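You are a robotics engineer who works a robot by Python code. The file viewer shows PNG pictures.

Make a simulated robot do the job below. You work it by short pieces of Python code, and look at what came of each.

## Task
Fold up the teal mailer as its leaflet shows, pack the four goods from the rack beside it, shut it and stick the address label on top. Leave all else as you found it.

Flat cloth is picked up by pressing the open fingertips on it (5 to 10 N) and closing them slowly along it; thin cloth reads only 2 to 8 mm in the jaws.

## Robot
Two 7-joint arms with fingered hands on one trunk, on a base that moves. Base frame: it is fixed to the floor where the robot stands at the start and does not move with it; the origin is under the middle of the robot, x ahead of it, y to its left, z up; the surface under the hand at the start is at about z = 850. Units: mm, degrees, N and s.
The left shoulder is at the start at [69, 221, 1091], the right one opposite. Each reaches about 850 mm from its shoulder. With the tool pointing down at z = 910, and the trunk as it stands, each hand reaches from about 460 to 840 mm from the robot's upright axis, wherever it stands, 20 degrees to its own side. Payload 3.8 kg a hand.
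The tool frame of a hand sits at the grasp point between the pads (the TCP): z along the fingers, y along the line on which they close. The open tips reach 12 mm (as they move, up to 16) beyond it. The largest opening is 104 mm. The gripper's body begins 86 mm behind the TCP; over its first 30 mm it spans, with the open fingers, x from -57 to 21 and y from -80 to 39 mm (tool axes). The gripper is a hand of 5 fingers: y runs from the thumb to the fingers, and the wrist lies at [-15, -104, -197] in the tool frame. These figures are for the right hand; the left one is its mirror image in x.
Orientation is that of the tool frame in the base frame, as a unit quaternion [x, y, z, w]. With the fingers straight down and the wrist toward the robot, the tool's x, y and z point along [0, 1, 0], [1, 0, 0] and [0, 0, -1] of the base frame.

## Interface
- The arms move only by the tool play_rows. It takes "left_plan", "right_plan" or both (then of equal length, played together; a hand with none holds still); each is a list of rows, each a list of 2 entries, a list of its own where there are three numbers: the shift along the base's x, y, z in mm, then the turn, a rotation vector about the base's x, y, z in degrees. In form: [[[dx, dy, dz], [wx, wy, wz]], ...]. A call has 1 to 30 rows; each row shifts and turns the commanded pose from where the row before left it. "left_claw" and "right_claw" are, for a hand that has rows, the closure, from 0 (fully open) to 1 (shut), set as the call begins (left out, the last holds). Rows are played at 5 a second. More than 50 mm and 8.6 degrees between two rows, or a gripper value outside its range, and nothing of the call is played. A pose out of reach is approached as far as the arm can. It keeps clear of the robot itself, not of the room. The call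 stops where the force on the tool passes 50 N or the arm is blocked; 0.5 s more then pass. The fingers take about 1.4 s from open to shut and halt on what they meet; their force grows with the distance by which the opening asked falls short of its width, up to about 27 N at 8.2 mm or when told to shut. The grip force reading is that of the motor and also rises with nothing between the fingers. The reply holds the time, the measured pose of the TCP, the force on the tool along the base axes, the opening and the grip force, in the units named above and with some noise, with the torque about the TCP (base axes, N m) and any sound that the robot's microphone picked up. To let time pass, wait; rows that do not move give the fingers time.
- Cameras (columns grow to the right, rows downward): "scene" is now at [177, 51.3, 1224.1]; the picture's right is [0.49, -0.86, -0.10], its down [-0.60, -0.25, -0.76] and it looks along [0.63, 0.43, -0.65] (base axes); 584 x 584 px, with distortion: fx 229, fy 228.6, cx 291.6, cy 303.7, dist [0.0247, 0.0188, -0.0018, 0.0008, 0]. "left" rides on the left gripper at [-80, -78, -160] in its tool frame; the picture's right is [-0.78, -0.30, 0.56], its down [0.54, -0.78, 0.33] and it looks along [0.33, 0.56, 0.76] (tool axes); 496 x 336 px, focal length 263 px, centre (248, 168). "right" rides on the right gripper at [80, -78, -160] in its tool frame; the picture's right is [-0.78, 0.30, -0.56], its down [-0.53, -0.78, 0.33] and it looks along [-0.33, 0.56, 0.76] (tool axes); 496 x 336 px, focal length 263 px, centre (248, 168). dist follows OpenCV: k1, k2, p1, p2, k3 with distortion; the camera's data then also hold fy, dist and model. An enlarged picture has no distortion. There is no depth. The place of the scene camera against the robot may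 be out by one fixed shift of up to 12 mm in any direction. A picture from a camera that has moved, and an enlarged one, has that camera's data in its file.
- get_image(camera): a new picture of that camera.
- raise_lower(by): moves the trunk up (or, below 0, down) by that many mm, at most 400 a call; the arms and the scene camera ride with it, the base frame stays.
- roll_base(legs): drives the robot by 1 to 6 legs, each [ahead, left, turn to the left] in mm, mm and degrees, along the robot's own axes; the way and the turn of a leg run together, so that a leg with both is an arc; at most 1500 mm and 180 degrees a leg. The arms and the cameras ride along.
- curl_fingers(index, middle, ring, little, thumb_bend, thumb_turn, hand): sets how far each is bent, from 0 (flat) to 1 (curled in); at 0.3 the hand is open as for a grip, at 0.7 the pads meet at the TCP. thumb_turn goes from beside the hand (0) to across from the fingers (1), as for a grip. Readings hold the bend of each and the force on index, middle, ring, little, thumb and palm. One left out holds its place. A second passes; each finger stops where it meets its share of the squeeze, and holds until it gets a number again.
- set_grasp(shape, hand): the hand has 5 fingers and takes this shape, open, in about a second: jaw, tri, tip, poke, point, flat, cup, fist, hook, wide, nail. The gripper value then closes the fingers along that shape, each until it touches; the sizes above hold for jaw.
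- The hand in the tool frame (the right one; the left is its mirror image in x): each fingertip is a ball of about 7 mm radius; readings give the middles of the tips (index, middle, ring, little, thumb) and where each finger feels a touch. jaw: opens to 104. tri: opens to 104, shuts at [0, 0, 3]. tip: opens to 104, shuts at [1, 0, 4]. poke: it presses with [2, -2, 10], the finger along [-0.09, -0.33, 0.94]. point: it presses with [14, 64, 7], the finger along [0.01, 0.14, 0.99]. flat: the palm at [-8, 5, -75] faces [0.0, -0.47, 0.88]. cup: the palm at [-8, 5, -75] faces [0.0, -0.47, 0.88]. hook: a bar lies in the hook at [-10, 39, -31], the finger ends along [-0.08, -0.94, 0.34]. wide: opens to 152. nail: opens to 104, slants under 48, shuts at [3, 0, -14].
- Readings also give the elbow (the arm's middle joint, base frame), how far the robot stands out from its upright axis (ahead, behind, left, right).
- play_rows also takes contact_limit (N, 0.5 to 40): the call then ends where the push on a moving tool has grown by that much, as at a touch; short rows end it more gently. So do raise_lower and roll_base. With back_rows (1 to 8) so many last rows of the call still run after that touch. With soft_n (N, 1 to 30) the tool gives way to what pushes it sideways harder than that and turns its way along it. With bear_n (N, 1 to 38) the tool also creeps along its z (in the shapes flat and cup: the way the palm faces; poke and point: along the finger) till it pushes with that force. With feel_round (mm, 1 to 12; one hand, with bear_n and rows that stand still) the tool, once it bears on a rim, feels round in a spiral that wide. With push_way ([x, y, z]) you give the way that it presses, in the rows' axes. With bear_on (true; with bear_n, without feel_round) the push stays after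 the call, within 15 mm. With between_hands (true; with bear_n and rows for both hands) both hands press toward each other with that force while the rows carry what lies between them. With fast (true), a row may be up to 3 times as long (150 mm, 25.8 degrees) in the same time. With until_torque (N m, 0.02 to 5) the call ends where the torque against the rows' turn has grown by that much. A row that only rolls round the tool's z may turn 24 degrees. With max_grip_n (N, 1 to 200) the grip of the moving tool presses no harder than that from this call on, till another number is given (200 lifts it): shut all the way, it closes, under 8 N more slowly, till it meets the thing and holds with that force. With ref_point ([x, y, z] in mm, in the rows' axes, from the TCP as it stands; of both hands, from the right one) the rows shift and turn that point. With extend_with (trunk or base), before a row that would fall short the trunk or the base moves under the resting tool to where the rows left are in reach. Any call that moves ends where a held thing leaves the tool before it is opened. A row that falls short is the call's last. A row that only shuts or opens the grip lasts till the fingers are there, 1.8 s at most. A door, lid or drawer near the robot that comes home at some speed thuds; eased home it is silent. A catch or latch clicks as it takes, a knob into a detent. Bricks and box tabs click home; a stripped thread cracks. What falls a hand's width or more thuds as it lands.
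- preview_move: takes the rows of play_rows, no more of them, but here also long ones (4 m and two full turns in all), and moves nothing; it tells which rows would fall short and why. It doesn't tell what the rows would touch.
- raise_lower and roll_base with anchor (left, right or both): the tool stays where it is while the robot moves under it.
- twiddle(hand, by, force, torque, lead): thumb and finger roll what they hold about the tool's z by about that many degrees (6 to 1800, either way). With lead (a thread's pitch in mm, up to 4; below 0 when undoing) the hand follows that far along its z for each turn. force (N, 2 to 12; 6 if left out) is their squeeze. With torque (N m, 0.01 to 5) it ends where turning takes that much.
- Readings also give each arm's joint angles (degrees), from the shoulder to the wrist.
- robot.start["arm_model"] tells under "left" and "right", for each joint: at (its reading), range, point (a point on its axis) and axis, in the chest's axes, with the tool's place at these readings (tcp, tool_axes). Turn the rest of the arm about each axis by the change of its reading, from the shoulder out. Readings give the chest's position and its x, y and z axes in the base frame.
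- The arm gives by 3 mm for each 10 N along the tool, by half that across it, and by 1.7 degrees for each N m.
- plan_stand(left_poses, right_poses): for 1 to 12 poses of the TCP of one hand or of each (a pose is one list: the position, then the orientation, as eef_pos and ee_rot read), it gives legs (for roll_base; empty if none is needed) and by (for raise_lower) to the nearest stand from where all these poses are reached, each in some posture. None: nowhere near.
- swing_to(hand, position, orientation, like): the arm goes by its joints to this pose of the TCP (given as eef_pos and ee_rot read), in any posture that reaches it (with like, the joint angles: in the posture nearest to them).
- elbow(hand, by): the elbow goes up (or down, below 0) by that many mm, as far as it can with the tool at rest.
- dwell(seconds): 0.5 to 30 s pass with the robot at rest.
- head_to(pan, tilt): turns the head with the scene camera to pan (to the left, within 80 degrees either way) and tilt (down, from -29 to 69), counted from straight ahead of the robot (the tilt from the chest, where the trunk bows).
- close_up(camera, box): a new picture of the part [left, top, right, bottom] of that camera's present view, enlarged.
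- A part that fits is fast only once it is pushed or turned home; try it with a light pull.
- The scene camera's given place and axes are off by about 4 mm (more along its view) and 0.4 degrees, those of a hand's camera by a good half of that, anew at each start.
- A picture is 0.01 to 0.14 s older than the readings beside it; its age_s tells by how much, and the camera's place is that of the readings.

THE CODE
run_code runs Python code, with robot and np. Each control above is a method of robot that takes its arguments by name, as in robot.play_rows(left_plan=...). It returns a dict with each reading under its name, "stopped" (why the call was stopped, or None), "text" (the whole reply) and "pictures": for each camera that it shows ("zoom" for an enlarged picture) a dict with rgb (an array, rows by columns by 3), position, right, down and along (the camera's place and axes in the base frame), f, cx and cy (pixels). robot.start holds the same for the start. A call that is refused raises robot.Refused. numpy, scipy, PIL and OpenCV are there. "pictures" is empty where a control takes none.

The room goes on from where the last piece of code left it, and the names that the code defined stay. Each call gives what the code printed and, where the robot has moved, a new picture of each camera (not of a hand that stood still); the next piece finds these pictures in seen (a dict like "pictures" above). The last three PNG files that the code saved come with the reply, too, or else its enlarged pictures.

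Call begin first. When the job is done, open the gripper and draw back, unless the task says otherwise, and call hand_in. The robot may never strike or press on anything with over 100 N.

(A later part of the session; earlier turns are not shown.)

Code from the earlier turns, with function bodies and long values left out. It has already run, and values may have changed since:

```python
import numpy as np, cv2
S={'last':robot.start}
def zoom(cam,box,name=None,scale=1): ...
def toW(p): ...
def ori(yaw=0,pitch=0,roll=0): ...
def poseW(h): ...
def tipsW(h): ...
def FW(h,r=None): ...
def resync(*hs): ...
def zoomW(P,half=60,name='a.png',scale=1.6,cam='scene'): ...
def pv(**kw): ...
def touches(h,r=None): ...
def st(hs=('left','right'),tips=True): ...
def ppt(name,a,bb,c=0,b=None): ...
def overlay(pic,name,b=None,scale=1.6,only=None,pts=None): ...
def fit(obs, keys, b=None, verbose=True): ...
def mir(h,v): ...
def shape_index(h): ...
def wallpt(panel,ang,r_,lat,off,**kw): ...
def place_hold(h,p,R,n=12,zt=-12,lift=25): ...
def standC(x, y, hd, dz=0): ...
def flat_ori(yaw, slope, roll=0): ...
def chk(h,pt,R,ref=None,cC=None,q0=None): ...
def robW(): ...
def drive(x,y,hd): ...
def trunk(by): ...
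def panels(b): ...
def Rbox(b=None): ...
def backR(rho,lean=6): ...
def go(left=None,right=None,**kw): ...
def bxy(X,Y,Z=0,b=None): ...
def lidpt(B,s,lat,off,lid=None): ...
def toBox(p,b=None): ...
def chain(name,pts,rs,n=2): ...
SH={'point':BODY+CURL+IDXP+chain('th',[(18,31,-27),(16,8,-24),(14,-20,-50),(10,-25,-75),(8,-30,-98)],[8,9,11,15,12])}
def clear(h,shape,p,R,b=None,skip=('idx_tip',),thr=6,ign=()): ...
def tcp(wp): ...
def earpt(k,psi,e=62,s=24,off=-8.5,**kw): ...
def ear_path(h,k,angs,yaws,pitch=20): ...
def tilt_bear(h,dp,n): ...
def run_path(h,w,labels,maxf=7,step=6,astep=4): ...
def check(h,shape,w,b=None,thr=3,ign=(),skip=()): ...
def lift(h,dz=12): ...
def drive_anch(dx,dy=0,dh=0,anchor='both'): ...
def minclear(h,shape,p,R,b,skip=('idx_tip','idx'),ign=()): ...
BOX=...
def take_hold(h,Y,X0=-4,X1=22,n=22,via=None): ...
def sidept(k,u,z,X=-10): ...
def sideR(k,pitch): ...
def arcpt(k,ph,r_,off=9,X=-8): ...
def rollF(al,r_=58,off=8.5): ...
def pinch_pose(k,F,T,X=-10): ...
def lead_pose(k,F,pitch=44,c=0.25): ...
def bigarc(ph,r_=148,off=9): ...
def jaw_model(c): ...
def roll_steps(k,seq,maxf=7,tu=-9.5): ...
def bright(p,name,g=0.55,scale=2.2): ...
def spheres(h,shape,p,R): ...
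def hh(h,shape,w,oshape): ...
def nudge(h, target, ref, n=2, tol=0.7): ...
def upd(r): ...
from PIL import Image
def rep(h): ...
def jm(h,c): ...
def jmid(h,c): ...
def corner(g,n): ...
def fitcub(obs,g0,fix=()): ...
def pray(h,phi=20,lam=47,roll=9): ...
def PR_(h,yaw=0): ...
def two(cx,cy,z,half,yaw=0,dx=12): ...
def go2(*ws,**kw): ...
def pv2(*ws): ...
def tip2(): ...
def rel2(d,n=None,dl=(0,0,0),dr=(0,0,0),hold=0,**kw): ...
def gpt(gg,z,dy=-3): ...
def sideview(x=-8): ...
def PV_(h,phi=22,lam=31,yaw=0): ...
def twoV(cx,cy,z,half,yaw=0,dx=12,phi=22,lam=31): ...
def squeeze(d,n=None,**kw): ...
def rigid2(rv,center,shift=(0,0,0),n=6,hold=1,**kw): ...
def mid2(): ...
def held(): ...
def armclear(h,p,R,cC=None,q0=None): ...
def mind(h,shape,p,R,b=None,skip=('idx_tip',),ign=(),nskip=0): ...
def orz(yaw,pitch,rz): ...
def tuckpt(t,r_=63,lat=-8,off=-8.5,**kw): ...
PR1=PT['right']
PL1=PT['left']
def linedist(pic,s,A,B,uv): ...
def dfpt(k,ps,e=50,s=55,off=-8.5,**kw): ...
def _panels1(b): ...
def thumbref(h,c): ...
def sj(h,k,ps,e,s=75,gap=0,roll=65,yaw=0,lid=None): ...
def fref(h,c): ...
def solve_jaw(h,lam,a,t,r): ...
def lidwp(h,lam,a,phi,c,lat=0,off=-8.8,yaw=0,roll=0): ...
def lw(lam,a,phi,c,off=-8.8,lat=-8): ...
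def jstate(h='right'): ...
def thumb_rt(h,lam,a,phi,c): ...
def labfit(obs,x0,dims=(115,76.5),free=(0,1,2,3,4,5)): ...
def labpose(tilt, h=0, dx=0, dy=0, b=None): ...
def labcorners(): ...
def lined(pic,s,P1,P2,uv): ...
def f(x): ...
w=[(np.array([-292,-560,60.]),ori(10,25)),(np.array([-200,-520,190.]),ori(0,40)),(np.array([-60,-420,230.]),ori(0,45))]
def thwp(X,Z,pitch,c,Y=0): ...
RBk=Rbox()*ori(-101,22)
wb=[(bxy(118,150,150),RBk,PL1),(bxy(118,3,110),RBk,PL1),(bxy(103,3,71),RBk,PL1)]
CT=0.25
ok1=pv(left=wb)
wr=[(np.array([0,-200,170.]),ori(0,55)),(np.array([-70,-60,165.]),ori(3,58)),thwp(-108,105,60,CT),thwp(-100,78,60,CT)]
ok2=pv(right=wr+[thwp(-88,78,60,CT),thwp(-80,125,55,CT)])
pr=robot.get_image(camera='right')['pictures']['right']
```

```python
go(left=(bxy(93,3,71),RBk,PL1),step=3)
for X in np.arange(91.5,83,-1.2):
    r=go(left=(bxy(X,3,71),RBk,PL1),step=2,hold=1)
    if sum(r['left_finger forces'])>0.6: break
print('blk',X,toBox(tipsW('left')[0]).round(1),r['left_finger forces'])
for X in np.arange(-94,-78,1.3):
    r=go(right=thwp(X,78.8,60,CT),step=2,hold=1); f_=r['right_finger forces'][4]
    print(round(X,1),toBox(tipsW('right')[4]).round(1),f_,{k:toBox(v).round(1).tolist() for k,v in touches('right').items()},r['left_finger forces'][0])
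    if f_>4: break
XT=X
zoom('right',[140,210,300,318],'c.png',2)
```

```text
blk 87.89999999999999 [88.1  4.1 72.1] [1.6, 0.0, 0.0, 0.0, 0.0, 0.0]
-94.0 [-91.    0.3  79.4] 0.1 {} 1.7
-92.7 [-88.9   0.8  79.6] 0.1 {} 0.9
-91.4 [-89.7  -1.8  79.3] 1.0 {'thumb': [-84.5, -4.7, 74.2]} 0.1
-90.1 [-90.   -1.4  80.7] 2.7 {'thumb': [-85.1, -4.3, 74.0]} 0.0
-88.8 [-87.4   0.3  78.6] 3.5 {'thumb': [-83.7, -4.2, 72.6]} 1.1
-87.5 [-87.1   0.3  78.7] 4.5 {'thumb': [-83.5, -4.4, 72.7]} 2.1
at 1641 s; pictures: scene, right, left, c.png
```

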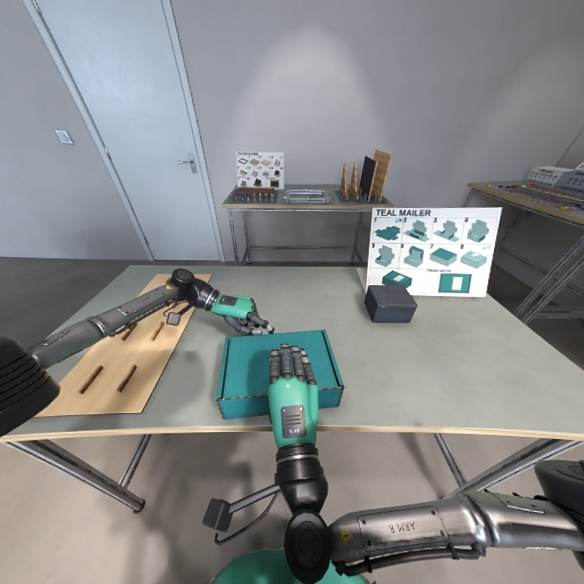

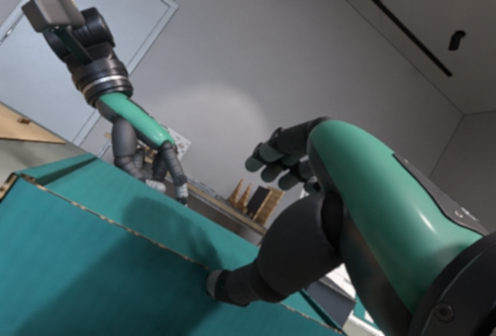

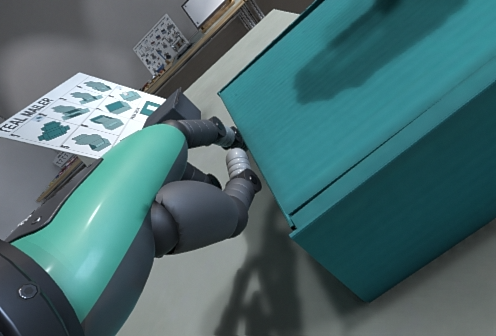

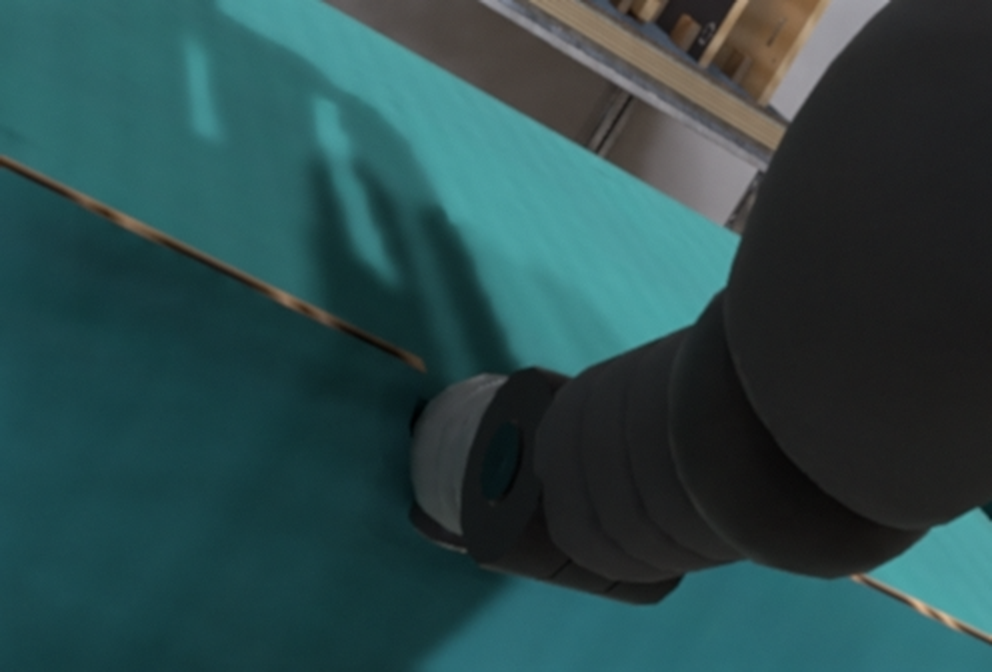

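```python
go(right=thwp(-98,79,60,CT),step=3)
CT=0.1
w=thwp(-98,78,38,CT,1)
if pv(right=[w,thwp(-84,78,38,CT),thwp(-80,125,42,CT)]): go(right=w,right_claw=CT,step=8,astep=4,hold=1)
print(toBox(tipsW('right')[4]).round(1))
for X in np.arange(-92,-76,1.3):
    r=go(right=thwp(X,78,38,CT,1),step=2,hold=1); f_=r['right_finger forces'][4]
    print(round(X,1),toBox(tipsW('right')[4]).round(1),f_,{k:toBox(v).round(1).tolist() for k,v in touches('right').items()},r['left_finger forces'][0])
    if f_>4: break
XT=X
zoom('right',[140,220,300,328],'c.png',2)
```

```text
PV 6 rows: every row is in reach
[-95.   -0.   76.4]
-92.0 [-90.9   0.1  78. ] 0.2 {} 0.1
-90.7 [-90.    0.   77.8] 1.5 {'thumb': [-86.4, 2.7, 74.5]} 0.1
-89.4 [-89.9  -0.1  78.9] 1.7 {'thumb': [-85.6, 2.6, 74.5]} 0.1
-88.1 [-86.2   1.9  76.9] 3.5 {'thumb': [-81.7, 2.0, 73.8]} 0.8
-86.8 [-85.2  -0.2  78.9] 4.6 {'thumb': [-81.7, 0.5, 75.8]} 1.8
at 1648 s; pictures: scene, right, c.png
```

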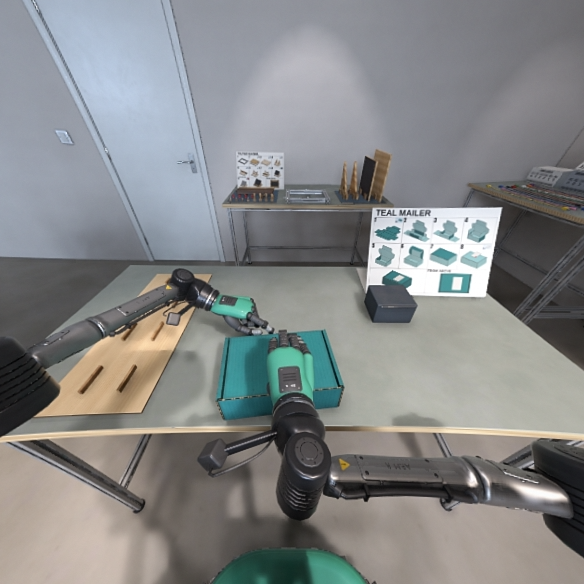

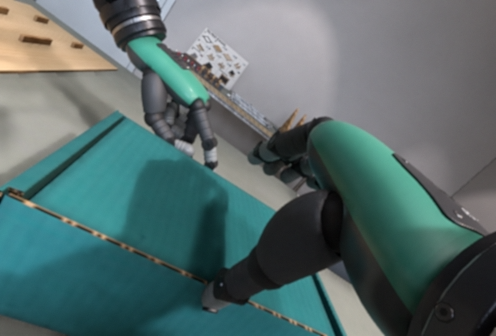

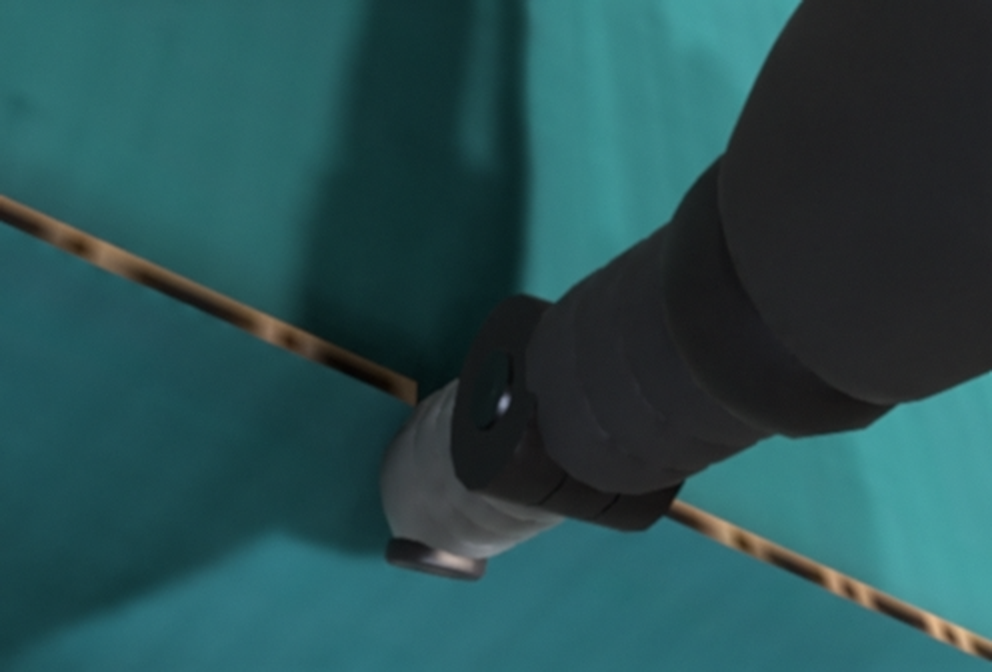

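```python
for i,Z in enumerate([79.5,81,82.5,84,86,88,90]):
    r=go(right=thwp(XT+min(i+1,3)*0.7,Z,38,CT,1),step=1.5,hold=1); f_=r['right_finger forces'][4]
    print(Z,toBox(tipsW('right')[4]).round(1),f_,FW('right'),{k:toBox(v).round(1).tolist() for k,v in touches('right').items()},r['left_finger forces'][0])
    if f_<0.5: break
zoom('right',[0,90,330,314],'c.png',2)
```

```text
79.5 [-84.6  -1.5  78.7] 3.9 [-3.3 -0.   0.4] {'thumb': [-80.1, 0.2, 76.2]} 2.3
81 [-83.9   1.2  80.8] 4.4 [-3.8 -0.6  2. ] {'thumb': [-80.6, 1.2, 77.9]} 2.7
82.5 [-78.7   0.6  84.4] 3.2 [-0.4  0.5  3.6] {'thumb': [-77.9, 0.3, 78.3]} 2.7
84 [-82.    0.8  84.8] 1.2 [1.1 0.2 0.9] {'thumb': [-80.3, 0.4, 79.3]} 2.3
86 [-82.1   1.2  86.3] 0.4 [0.  0.2 0.5] {'thumb': [-79.6, 0.1, 79.6]} 1.7
at 1653 s; pictures: scene, right, left, c.png
```

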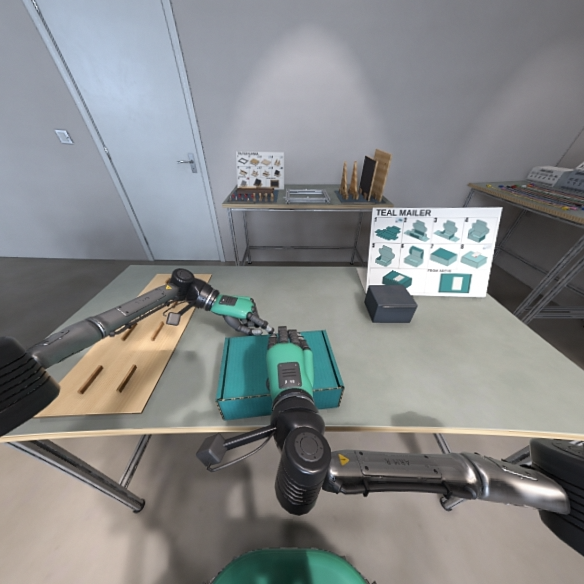

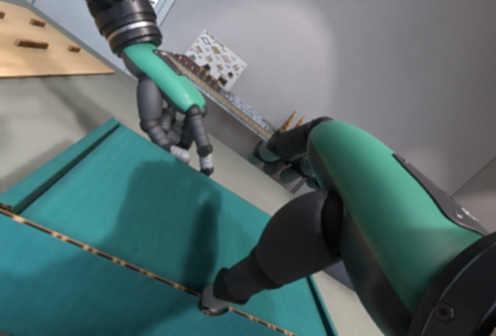

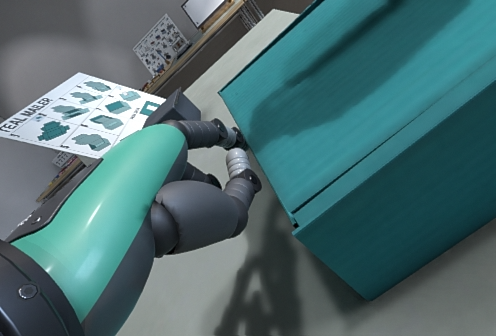

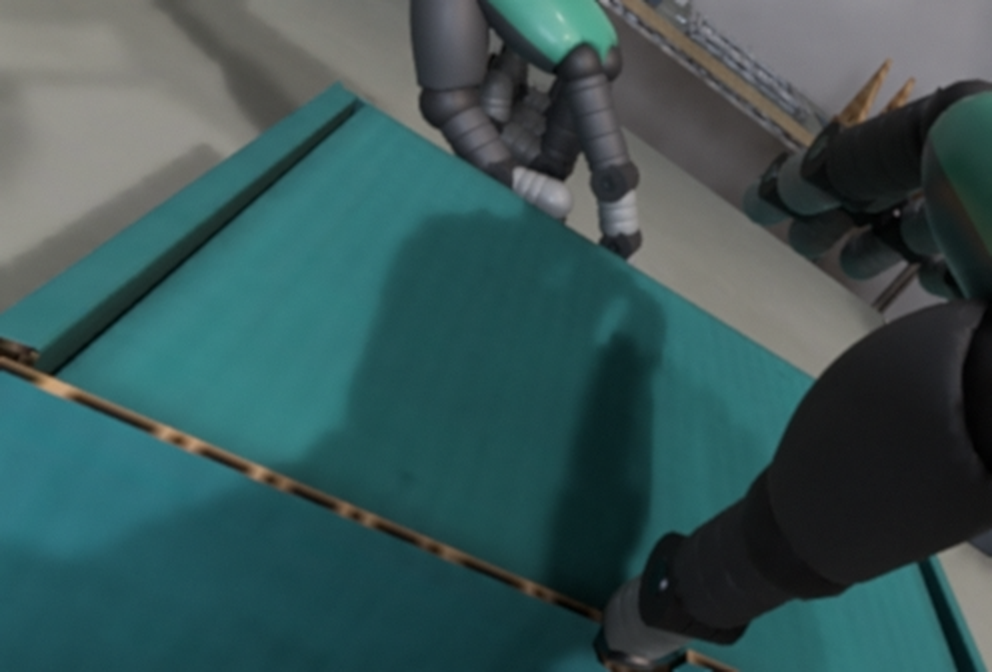

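```python
go(right=thwp(-88,92,38,CT,1),step=3); go(right=thwp(-99,88,38,CT,1),step=4)
CT=0.3; P0=18
w=thwp(-98,77,P0,CT,1)
ok=pv(right=[w,thwp(-84,77,P0,CT),thwp(-82,77,48,CT)]); SH['j3']=jaw_model(CT)
wp=thwp(-84,77,P0,CT); print(clear('right','j3',wp[0]-wp[1].apply(wp[2]),wp[1],thr=8,skip=()))
zoomW(bxy(-70,85,80),half=22,name='d.png',scale=1.2)
if ok: go(right=w,right_claw=CT,step=8,astep=4,hold=1)
print([toBox(t).round().tolist() for t in tipsW('right')])
for X in np.arange(-92,-74,1.3):
    r=go(right=thwp(X,77,P0,CT,1),step=2,hold=1); f_=r['right_finger forces'][4]
    print(round(X,1),toBox(tipsW('right')[4]).round(1),f_,FW('right'),{k:toBox(v).round(1).tolist() for k,v in touches('right').items()},r['left_finger forces'][0])
    if f_>8 or sum(r['right_finger forces'][:4])>1: break
XT=X
```

```text
PV 8 rows: every row is in reach
['th_tip-F:-1', 'th_tip-lid:-2', 'th_tip-tuck:-4']
[[-11.0, 7.0, 102.0], [-9.0, -10.0, 103.0], [-11.0, -27.0, 107.0], [-17.0, -42.0, 118.0], [-94.0, 1.0, 75.0]]
-92.0 [-89.4   0.4  76. ] 0.5 [-0.6  0.2  1.1] {'thumb': [-85.0, 1.6, 71.1]} 1.3
-90.7 [-90.    1.5  77. ] 0.7 [-1.5 -0.3  0.8] {'thumb': [-84.7, 3.6, 73.5]} 0.9
-89.4 [-88.9   0.6  77.1] 1.8 [-0.7 -2.2  1.6] {'thumb': [-83.3, 3.3, 73.3]} 1.3
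-88.1 [-87.8  -0.   76.4] 3.2 [-2.7 -0.9  1.4] {'thumb': [-85.0, 2.3, 72.2]} 1.4
-86.8 [-85.    1.   76.2] 4.0 [-3.7 -0.5  1.2] {'thumb': [-81.8, 2.5, 73.7]} 1.6
-85.5 [-86.1   0.3  77.3] 4.8 [-4.3 -0.4  1.6] {'thumb': [-81.8, 1.4, 74.4]} 1.8
-84.2 [-84.7   0.5  77.3] 6.2 [-4.3 -1.1  1.8] {'thumb': [-80.5, 1.6, 74.0]} 3.3
-82.9 [-84.4   0.5  78.1] 6.5 [-5.4 -0.5  0.6] {'thumb': [-80.1, 2.1, 76.4]} 4.1
-81.6 [-83.9   1.1  78.1] 8.9 [-7.9 -0.6  3.3] {'thumb': [-80.7, 3.2, 76.7]} 5.2
at 1664 s; pictures: scene, right, left, d.png
```

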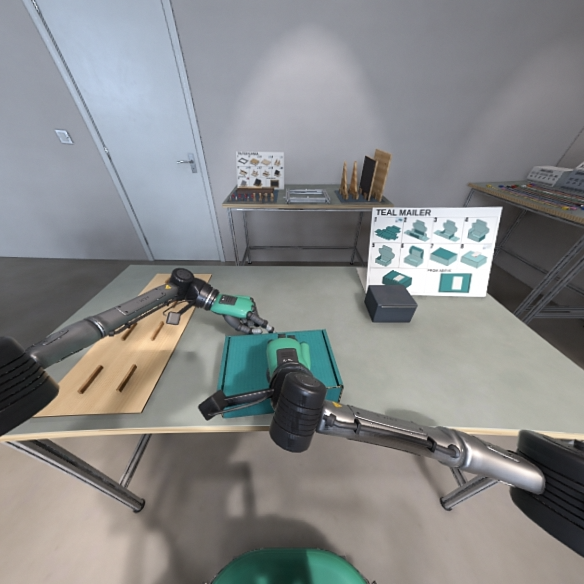

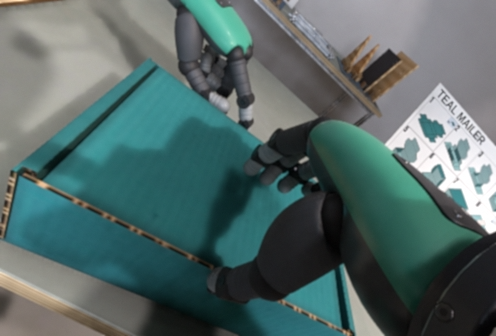

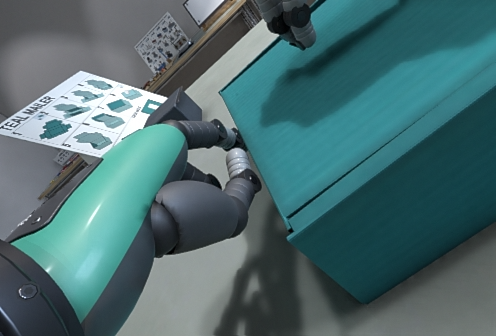

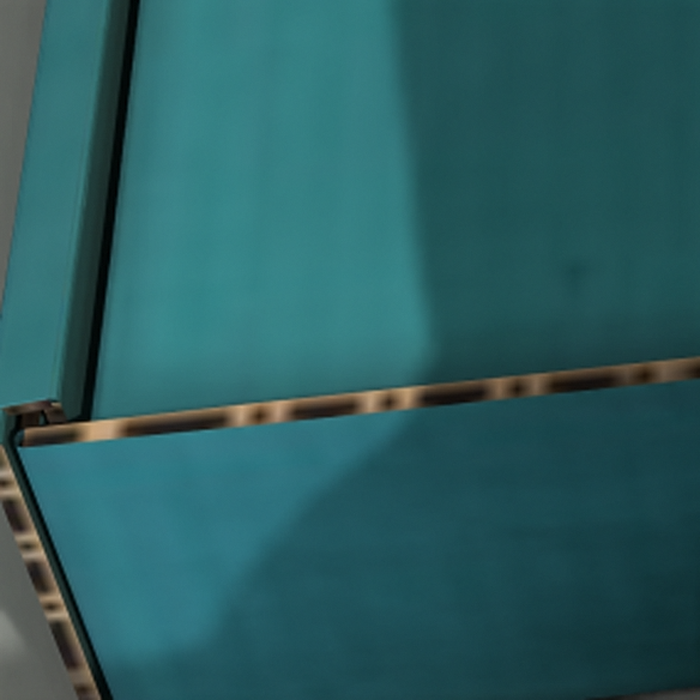

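```python
ims=[]
for i,P in enumerate([25,32,39,46]):
    r=go(right=thwp(XT,77+0.3*(i+1),P,CT,1),step=3,astep=2,hold=1); f_=r['right_finger forces'][4]
    print(P,toBox(tipsW('right')[4]).round(1),f_,FW('right'),{k:toBox(v).round(1).tolist() for k,v in touches('right').items()},r['left_finger forces'][0])
    ims.append(zoomW(bxy(-70,95,80),half=20,name=None)['rgb'])
    if f_<1.5: break
Image.fromarray(np.concatenate([cv2.resize(i,(400,400)) for i in ims],1)).save('c.png')
```

```text
25 [-81.7   1.5  77.6] 8.9 [-9.2 -1.2  1.6] {'thumb': [-77.5, 1.8, 75.4]} 6.6
32 [-83.3   0.9  78.5] 9.5 [-8.4 -0.9  1.5] {'thumb': [-78.7, 1.1, 76.5]} 7.5
39 [-82.6   1.4  78.2] 10.6 [-8.4 -1.9 -1. ] {'thumb': [-82.1, -3.2, 70.2]} 7.8
46 [-83.4   0.9  78.3] 10.3 [-9.7 -1.  -0.8] {'thumb': [-82.5, -4.1, 70.6]} 7.9
at 1669 s; pictures: scene, right, left, c.png
```

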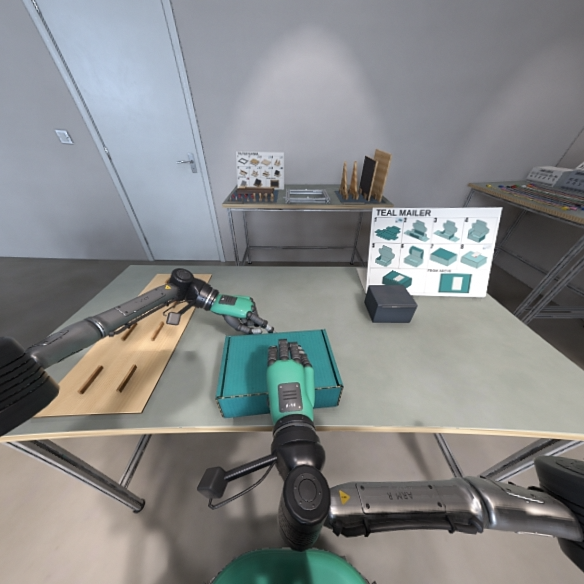

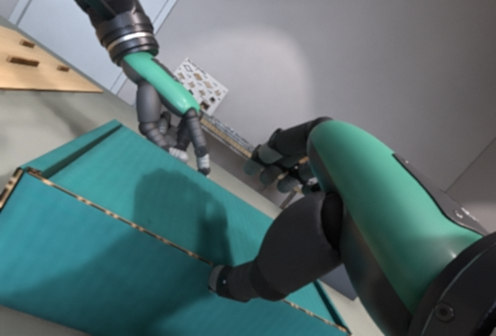

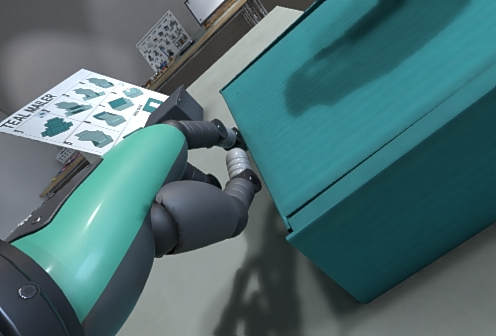

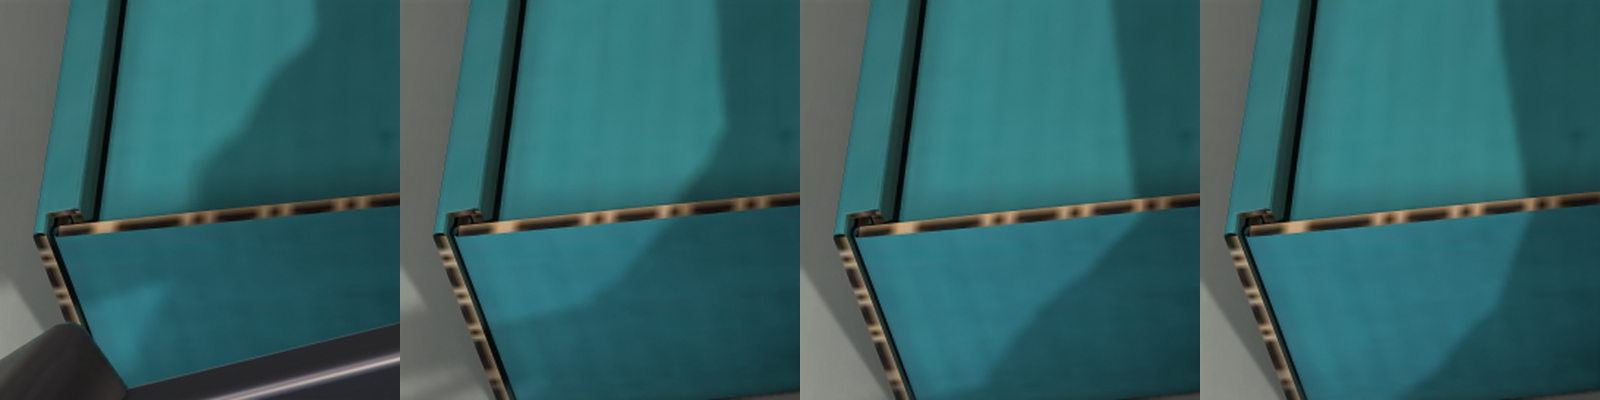

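```python
go(right=thwp(-94,78,46,CT,1),step=3)
go(right=thwp(-94,76.5,14,CT,0),step=8,astep=4)
print([toBox(t).round().tolist() for t in tipsW('right')])
for X in np.arange(-88,-72,1.5):
    r=go(right=thwp(X,76.5,14,CT,0),step=2,hold=1); f_=r['right_finger forces'][4]
    if f_>10 or sum(r['right_finger forces'][:4])>1: break
XT=X
print(round(X,1),toBox(tipsW('right')[4]).round(1),f_,FW('right'),{k:toBox(v).round(1).tolist() for k,v in touches('right').items()},r['left_finger forces'][0])
ims=[zoom('left',[230,0,496,180],None)['rgb']]
for i,(P,Z) in enumerate([(19,77.3),(23,78.3),(27,79.5),(30,81),(32,83),(33,86)]):
    r=go(right=thwp(XT,Z,P,CT,0),step=1.2,astep=1.5,hold=1); f_=r['right_finger forces'][4]
    print(P,Z,toBox(tipsW('right')[4]).round(1),f_,FW('right'),{k:toBox(v).round(1).tolist() for k,v in touches('right').items()},r['left_finger forces'][0])
    if f_<3 or FW('right')[2]>abs(FW('right')[0]): break
zoomW(bxy(-70,85,80),half=30,name='d.png',scale=1.2)
```

```text
[[-6.0, 5.0, 96.0], [-4.0, -12.0, 96.0], [-6.0, -29.0, 100.0], [-9.0, -43.0, 113.0], [-92.0, -1.0, 78.0]]
-80.5 [-84.3   0.3  76.4] 10.6 [-8.7 -0.9  2.5] {'thumb': [-79.8, -0.2, 74.5]} 6.8
19 77.3 [-81.8   0.5  77.5] 10.3 [-9.8 -1.2  0.9] {'thumb': [-76.4, 0.9, 76.9]} 8.8
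23 78.3 [-82.2  -0.4  77.9] 10.2 [-9.7  0.2  0.9] {'thumb': [-77.8, -1.7, 77.1]} 9.5
27 79.5 [-81.4   0.8  80. ] 10.8 [-10.5  -1.7   0. ] {'thumb': [-77.4, -0.0, 80.8]} 10.5
30 81 [-81.3   1.9  80.9] 10.5 [-11.1  -0.8  -0.6] {'thumb': [-76.1, 0.8, 81.6]} 10.5
32 83 [-81.7   1.9  84.1] 10.3 [-9.2 -0.7  0.2] {'thumb': [-76.9, 1.3, 83.8]} 10.6
33 86 [-80.9   0.5  85.7] 10.6 [-10.5  -0.5   0.2] {'thumb': [-75.6, 1.1, 86.2]} 10.9
at 1685 s; pictures: scene, right, d.png
```

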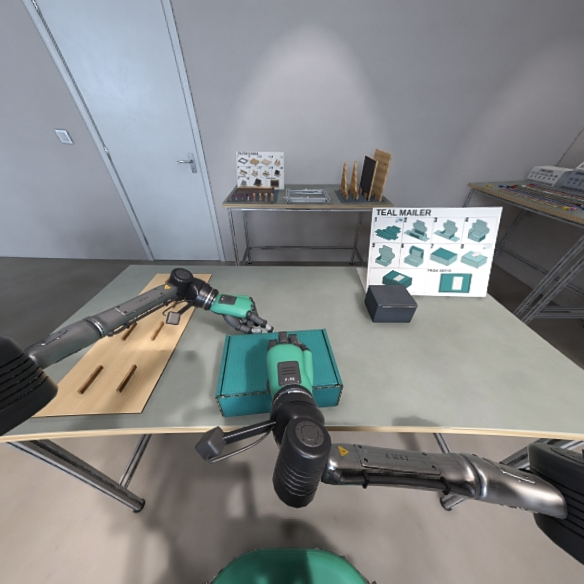

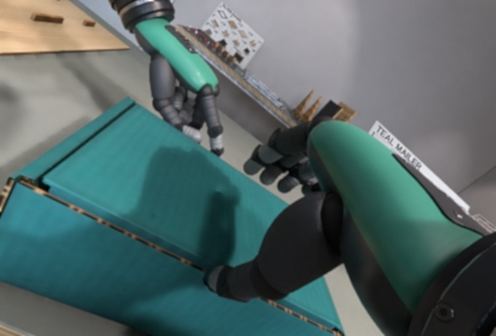

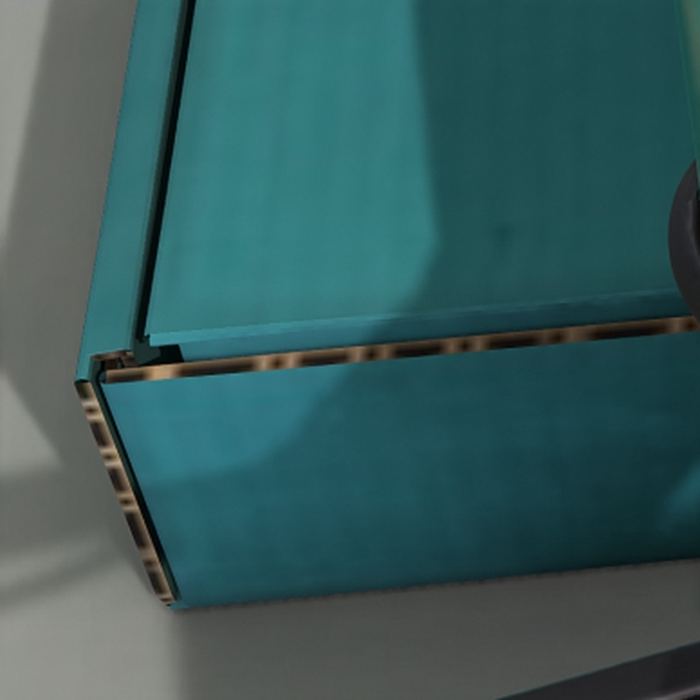

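```python
for X,Z,P in [(XT-1.5,90,34),(XT-2.5,95,35),(XT-2.8,101,36),(XT-2.3,107,36),(XT-1.2,113,36)]:
    r=go(right=thwp(X,Z,P,CT,0),step=1.5,astep=1.5,hold=1); f_=r['right_finger forces'][4]
    print(P,Z,toBox(tipsW('right')[4]).round(1),r['right_finger forces'],FW('right'),{k:toBox(v).round(1).tolist() for k,v in touches('right').items()},r['left_finger forces'][0])
    if f_<1: break
r=go(right=thwp(X-14,Z,38,CT,0),step=3)
CT=0.0
r=go(right=thwp(-98,97,45,CT,0),right_claw=0,step=5,astep=3,hold=2); rep('right')
z=zoomW(bxy(-20,0,80),half=85,name='a.png',scale=1.5)
```

```text
34 90 [-81.9   1.4  90.2] [0.1, 0.1, 0.1, 0.0, 9.5, 0.0] [-9.1 -1.5 -0.1] {'thumb': [-75.4, 0.4, 90.6]} 10.4
35 95 [-81.1   1.1  97.1] [0.0, 0.0, 0.1, 0.0, 7.4, 0.1] [-7.1 -1.   1.7] {'thumb': [-75.7, 1.4, 97.2]} 9.3
36 101 [-83.5   0.6 100.9] [0.1, 0.0, 0.0, 0.1, 6.3, 0.0] [-6.5 -0.4  0.4] {'thumb': [-78.4, 0.6, 100.4]} 7.7
36 107 [-82.4   0.8 107.7] [0.0, 0.0, 0.0, 0.0, 6.5, 0.0] [-6.4 -0.6  1.2] {'thumb': [-77.2, 1.2, 107.2]} 6.6
36 113 [-79.9   0.2 113.3] [0.0, 0.0, 0.0, 0.1, 5.9, 0.1] [-6.7 -0.5  0.1] {'thumb': [-74.7, 0.2, 113.0]} 5.7
[0.1 0.2 0.1] w 97.0 [0.0, 0.0, 0.1, 0.1, 0.1, 0.0] {} | [-0.2 -0.5  0.4]
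at 1695 s; pictures: scene, right, left, a.png
```

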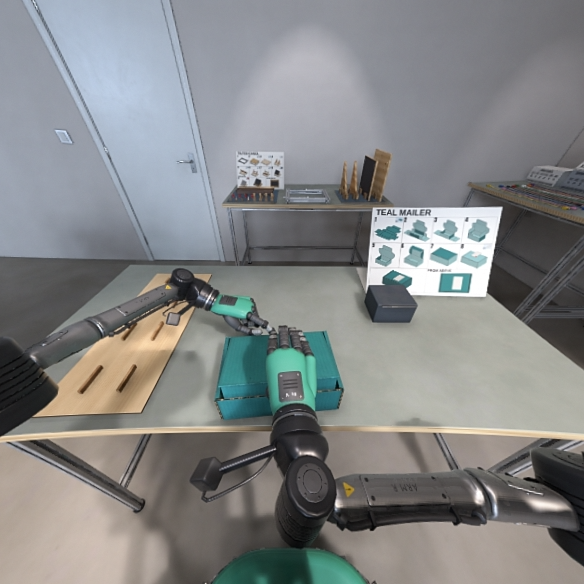

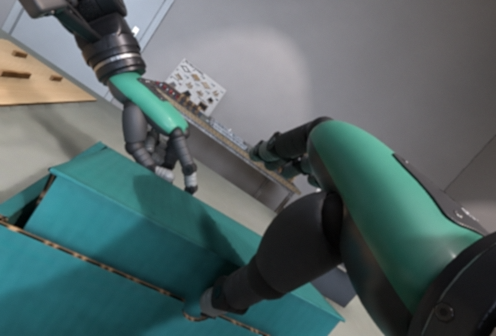

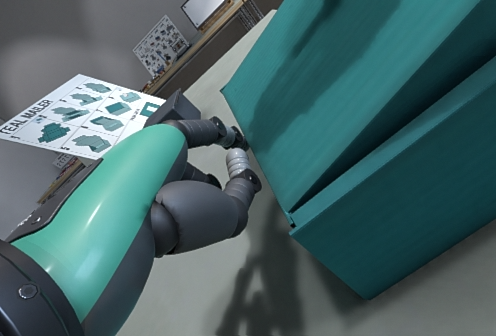

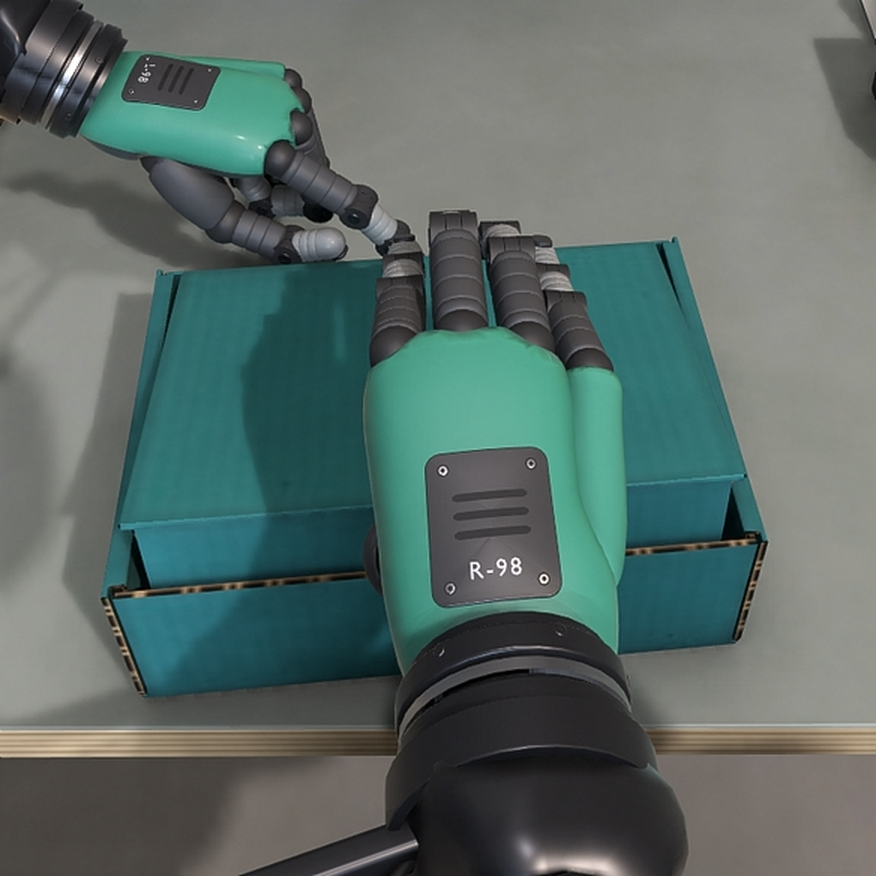

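```python
for X in np.arange(-90,-76,1.3):
    r=go(right=thwp(X,97,45,CT,0),step=2,hold=1); f_=r['right_finger forces'][4]
    if f_>3.5: break
print(X,toBox(tipsW('right')[4]).round(1),f_); 
base=toBox(tuckpt(97.5,21,0,-7.5,lid=77)); d0=np.array([X,0,97])-base; print(base,d0)
for lam,t in [(74,100.5),(71,103),(68,105),(65,107),(62,108),(58,107),(54,104),(50,98)]:
    P=toBox(tuckpt(t,23,0,-7.5,lid=lam))+d0*[1,0,0]
    r=go(right=thwp(P[0],P[2],45-(77-lam)*0.3,CT,0),step=2.5,astep=1.5,hold=1); f_=r['right_finger forces'][4]
    print(lam,toBox(tipsW('right')[4]).round(1),r['right_finger forces'],FW('right'),{k:toBox(v).round(1).tolist() for k,v in touches('right').items()},r['left_finger forces'][0])
    if f_<0.3 or f_>14 or r['stopped']: break
z=zoomW(bxy(-20,0,80),half=85,name='a.png',scale=1.5)
```

```text
-84.80000000000001 [-83.5   1.2  98.8] 3.8
[-83.9  -0.   97.9] [-0.9  0.  -0.9]
74 [-82.    0.7 106. ] [0.0, 0.0, 0.1, 0.0, 3.0, 0.0] [-3.2 -1.5  1.6] {'thumb': [-76.0, 1.0, 104.8]} 2.8
71 [-80.1   0.6 114.2] [0.0, 0.0, 0.0, 0.0, 5.0, 0.0] [-5.7 -0.7  0.5] {'thumb': [-74.0, 0.4, 113.1]} 3.6
68 [-77.4   0.6 122.3] [0.0, 0.0, 0.0, 0.0, 4.8, 0.0] [-5.2 -1.   0.5] {'thumb': [-70.9, 0.1, 121.2]} 4.2
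65 [-75.    1.4 131.8] [0.0, 0.0, 0.0, 0.1, 5.2, 0.1] [-4.8 -0.5  2.4] {'thumb': [-69.0, 1.7, 130.6]} 4.4
62 [-71.    1.7 138.8] [0.1, 0.0, 0.0, 0.0, 5.5, 0.1] [-5.2 -0.3  1.6] {'thumb': [-66.7, 2.1, 136.3]} 4.4
58 [-67.5   0.1 150. ] [0.0, 0.0, 0.0, 0.0, 5.2, 0.0] [-5.  -1.   1.2] {'thumb': [-61.6, 0.3, 147.1]} 4.5
54 [-63.2  -0.4 160.5] [0.0, 0.0, 0.1, 0.0, 5.1, 0.0] [-5.5 -0.2  1.5] {'thumb': [-58.2, -0.2, 157.8]} 5.0
50 [-59.5   0.5 172.4] [0.1, 0.0, 0.0, 0.0, 2.6, 0.0] [-1.9 -0.   0.5] {'thumb': [-53.9, 1.7, 168.9]} 4.0
at 1714 s; pictures: scene, right, a.png
```

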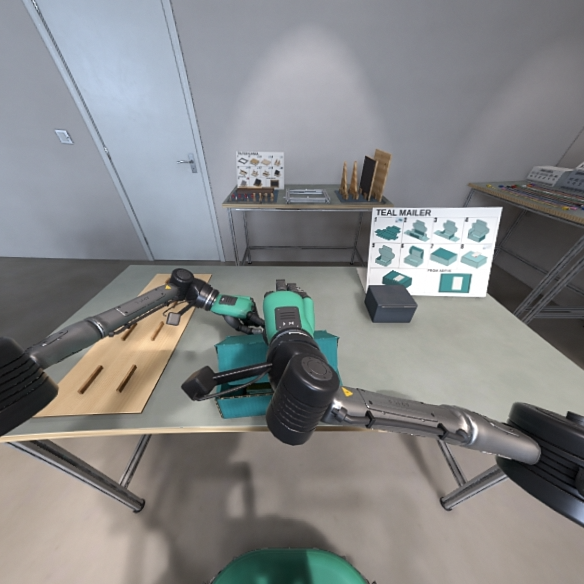

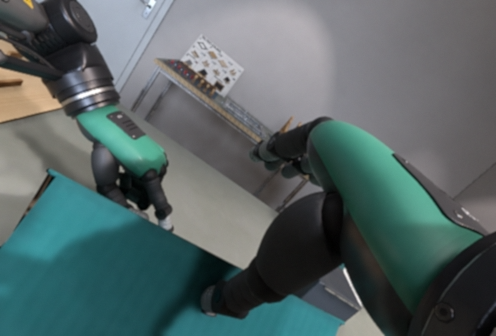

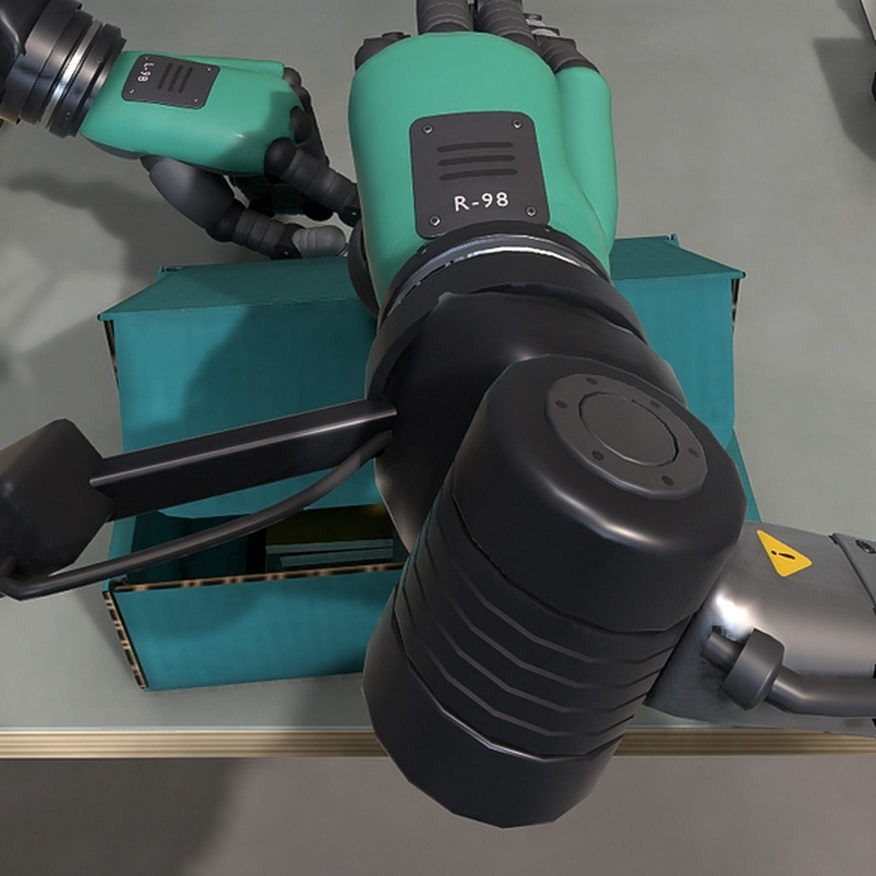

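```python
w=[thwp(-68,180,37,CT),thwp(-74,205,35,CT)]
if pv(right=w): go(right=w,step=4)
rep('right')
p,R=poseW('right'); w=[(p+[30,-40,25],R),(np.array([-20,-290,230.]),ori(0,40))]
if pv(right=w): go(right=w,step=20)
st('right',tips=False)
z=zoomW(bxy(-20,0,80),half=85,name='a.png',scale=1.6)
```

```text
PV 2 rows: every row is in reach
[-0.5  0.2  0.4] w 97.2 [0.1, 0.0, 0.0, 0.1, 0.1, 0.0] {} | [0.2 0.1 0.3]
PV 8 rows: every row is in reach
t 1723.1 
  right p [ -18.5 -292.5  230.4] ypr [ 0.2 40.   0. ] F [-1.  -0.1  0.2] w 97.2 ff [0.0, 0.0, 0.1, 0.0, 0.0, 0.1] q [26, 90, -34, 136, 1, -46, 89]
at 1723 s; pictures: scene, right, a.png
```

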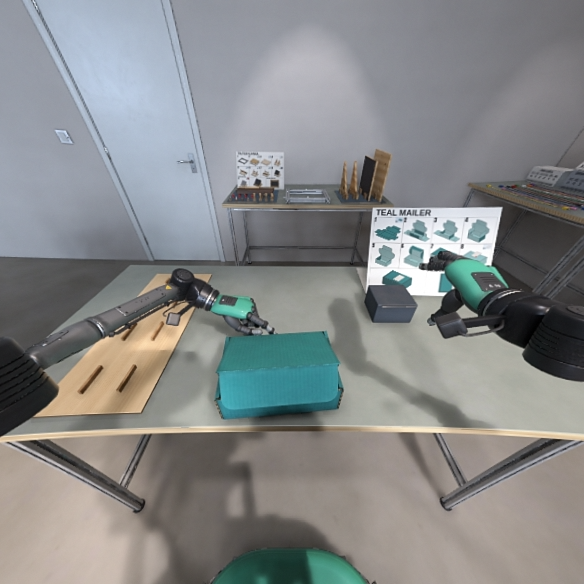

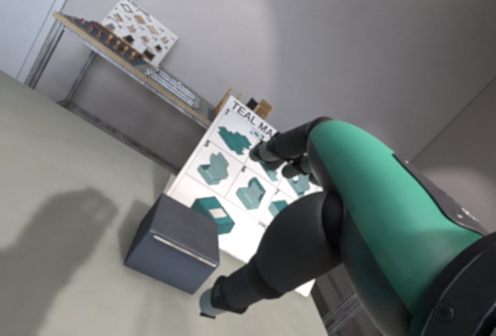

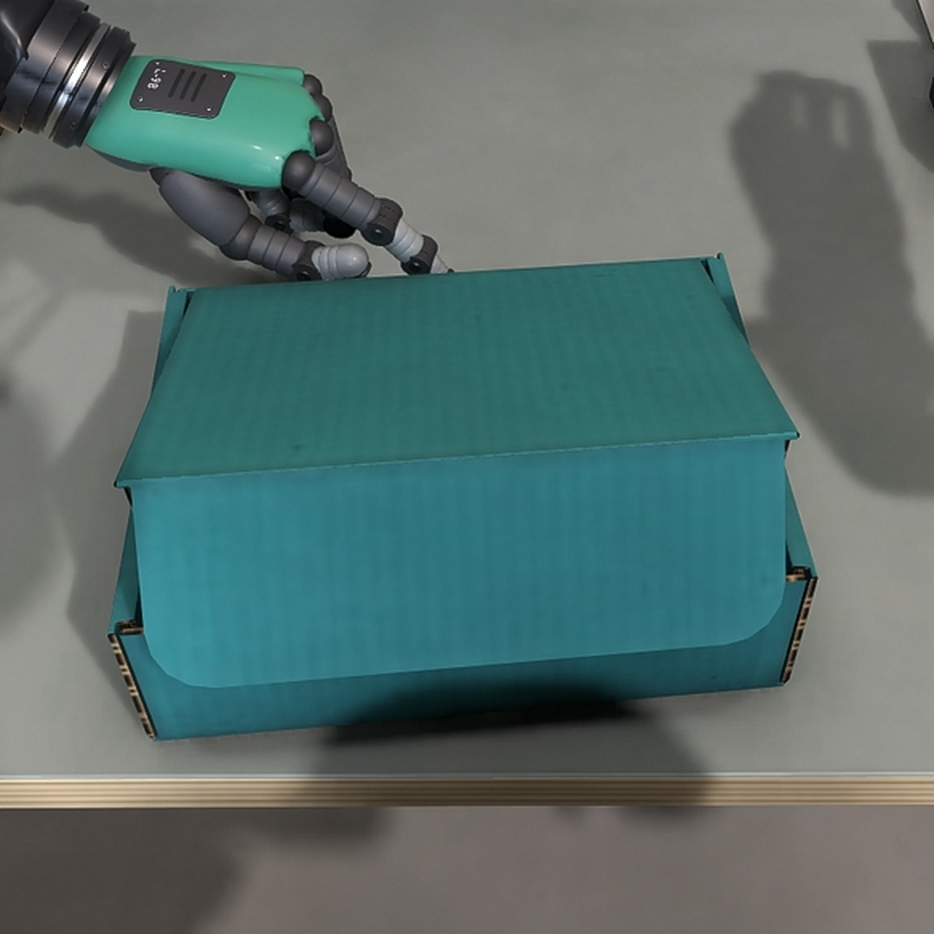

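```python
obs=[(z,1.6,[('F',0,-124,0,158,739),('F',0,124,0,780,686),('F',80.5,-124,0,121,631),('F',80.5,124,0,807,577),('lid',160.5,117,0,116,486),('lid',160.5,-117,0,798,436),('tuck',77,94,-1.5,203,687),('tuck',77,-94,-1.5,735,643),('lid',0,117,-1.5,196,291),('lid',0,-117,-1.5,700,260)])]
b=fit(obs,['x','y','th','lid','tuck'],{**BOX,'lid':62,'tuck':75}); b['x']-=4; BOX.update(b)
E=toBox(ppt('tuck',77,0,0)); print('edge',E)
upd(robot.set_grasp(shape='point',hand='right'))
def edgewp(lam,t,pitch,ins=22,gap=0,lat=-10):
    R=Rbox()*ori(0,pitch); d=R.apply([0.01,0.14,0.99]); n=R.apply([0,0.99,-0.14])
    E=ppt('tuck',77,lat,0,{**BOX,'lid':lam,'tuck':t}); return (E+d*ins-n*(9.5+gap),R,PR1)
w0=edgewp(BOX['lid'],BOX['tuck'],75,ins=18,gap=3); print(toBox(w0[0]))
app=[(np.array([-60,-200,150.]),ori(0,60)),(bxy(-150,-60,120),w0[1],PR1),(w0[0]+Rbox().apply([-40,0,3]),w0[1],PR1),w0]
check('right','point',app,thr=6)
seq=[(55,66,74),(45,62,72),(35,60,70),(25,58,68),(15,58,66),(5,58,64)]
for lam,t,pt in seq:
    wp=edgewp(lam,t,pt); print(lam,toBox(wp[0]).round(),clear('right','point',wp[0]-wp[1].apply(wp[2]),wp[1],b={**BOX,'lid':lam,'tuck':t},thr=8))
pv(right=app+[edgewp(*s) for s in seq])
```

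```text
{'x': -75.7, 'y': 19.2, 'th': 5.0, 'lid': 66.3, 'tuck': 86.8} res px [ 4.  2. -1.  2.  1. -1. -2. -2. -5.  1.  1.  1. -1. -0.  1. -1. -0. -1.  2. -2.]
edge [-99.8  -0.   77.8]
[-83.5  -9.8  63.2]
CHK 43 {'idx_tip-lid': (6.0, 22), 'idx_tip-F': (-5.0, 42), 'idx-tuck': (6.0, 41)}
55 [-95. -10. 122.] ['idx-tuck:4']
45 [-85. -10. 160.] ['idx-tuck:4']
35 [-67. -10. 193.] ['idx-tuck:3']
25 [-43. -10. 222.] ['idx-tuck:2']
15 [-15. -10. 244.] ['idx-tuck:1']
5 [ 17. -10. 261.] ['idx-tuck:-1']
PV 19 rows: right hand would fall short: row 8, 9, 10, 11, 17, 18 (row 8: the arm would meet the robot's body; short by 5.0 mm and 0.0 degrees; another posture of the arm reaches the last pose; with extend_with the robot looks for a place from which the rows are in reach)
at 1727 s; pictures: scene, right
```

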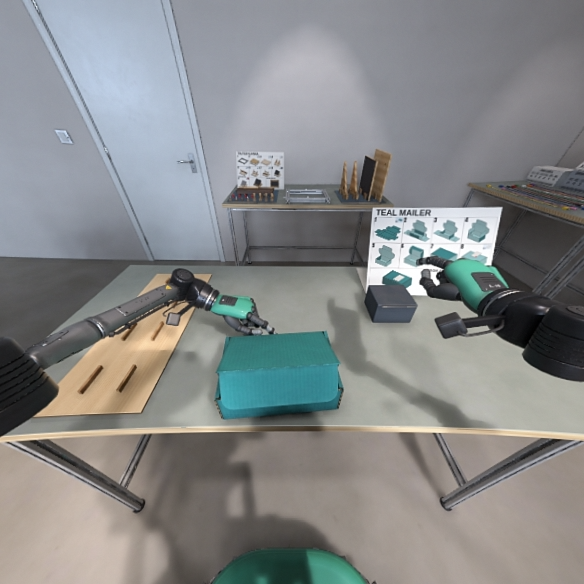

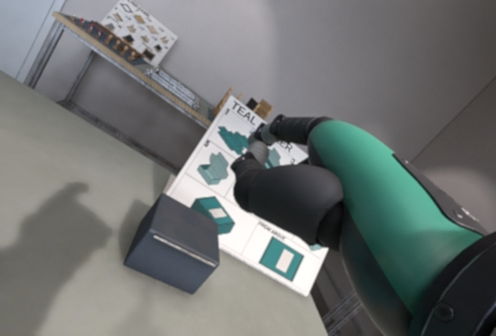

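```python
p,R=poseW('left'); go(left=(p+Rbox().apply([15,0,0]),R),step=5)
p,R=poseW('left'); go(left=[(p+[5,40,80],R),(p+[-120,220,150],R)],step=25)
upd(robot.set_grasp(shape='jaw',hand='left'))
drive(-610,0,0)
RE=Rbox()*ori(0,78)
w0=(bxy(-94,-10,63),RE,PR1)
app=[(np.array([-110,-200,130.]),ori(0,60)),(bxy(-150,-60,95),RE,PR1),(bxy(-130,-10,63),RE,PR1),w0]
c=check('right','point',app,thr=6)
seq=[(50,72,74),(40,68,72),(30,66,70),(20,64,70),(8,64,70)]
ok=pv(right=app+[(bxy(-94,-10,95),RE,PR1)]+[edgewp(*s) for s in seq])
if ok:
    go(right=app[:3],step=20); r=go(right=w0,step=5,contact_limit=2); rep('right'); print(toBox(tipsW('right')[0]))
zoom('right',[100,80,400,284],'c.png',2)
```

```text
robot [-613.7   -0.4    0.2]
CHK 38 {'idx_tip-F': (5.0, 37)}
PV 17 rows: right hand would fall short: row 9, 10 (row 9: the arm would meet the robot's body; short by 28.0 mm and 0.0 degrees; another posture of the arm reaches the last pose; with extend_with the robot looks for a place from which the rows are in reach)
at 1735 s; pictures: scene, right, left, c.png
```

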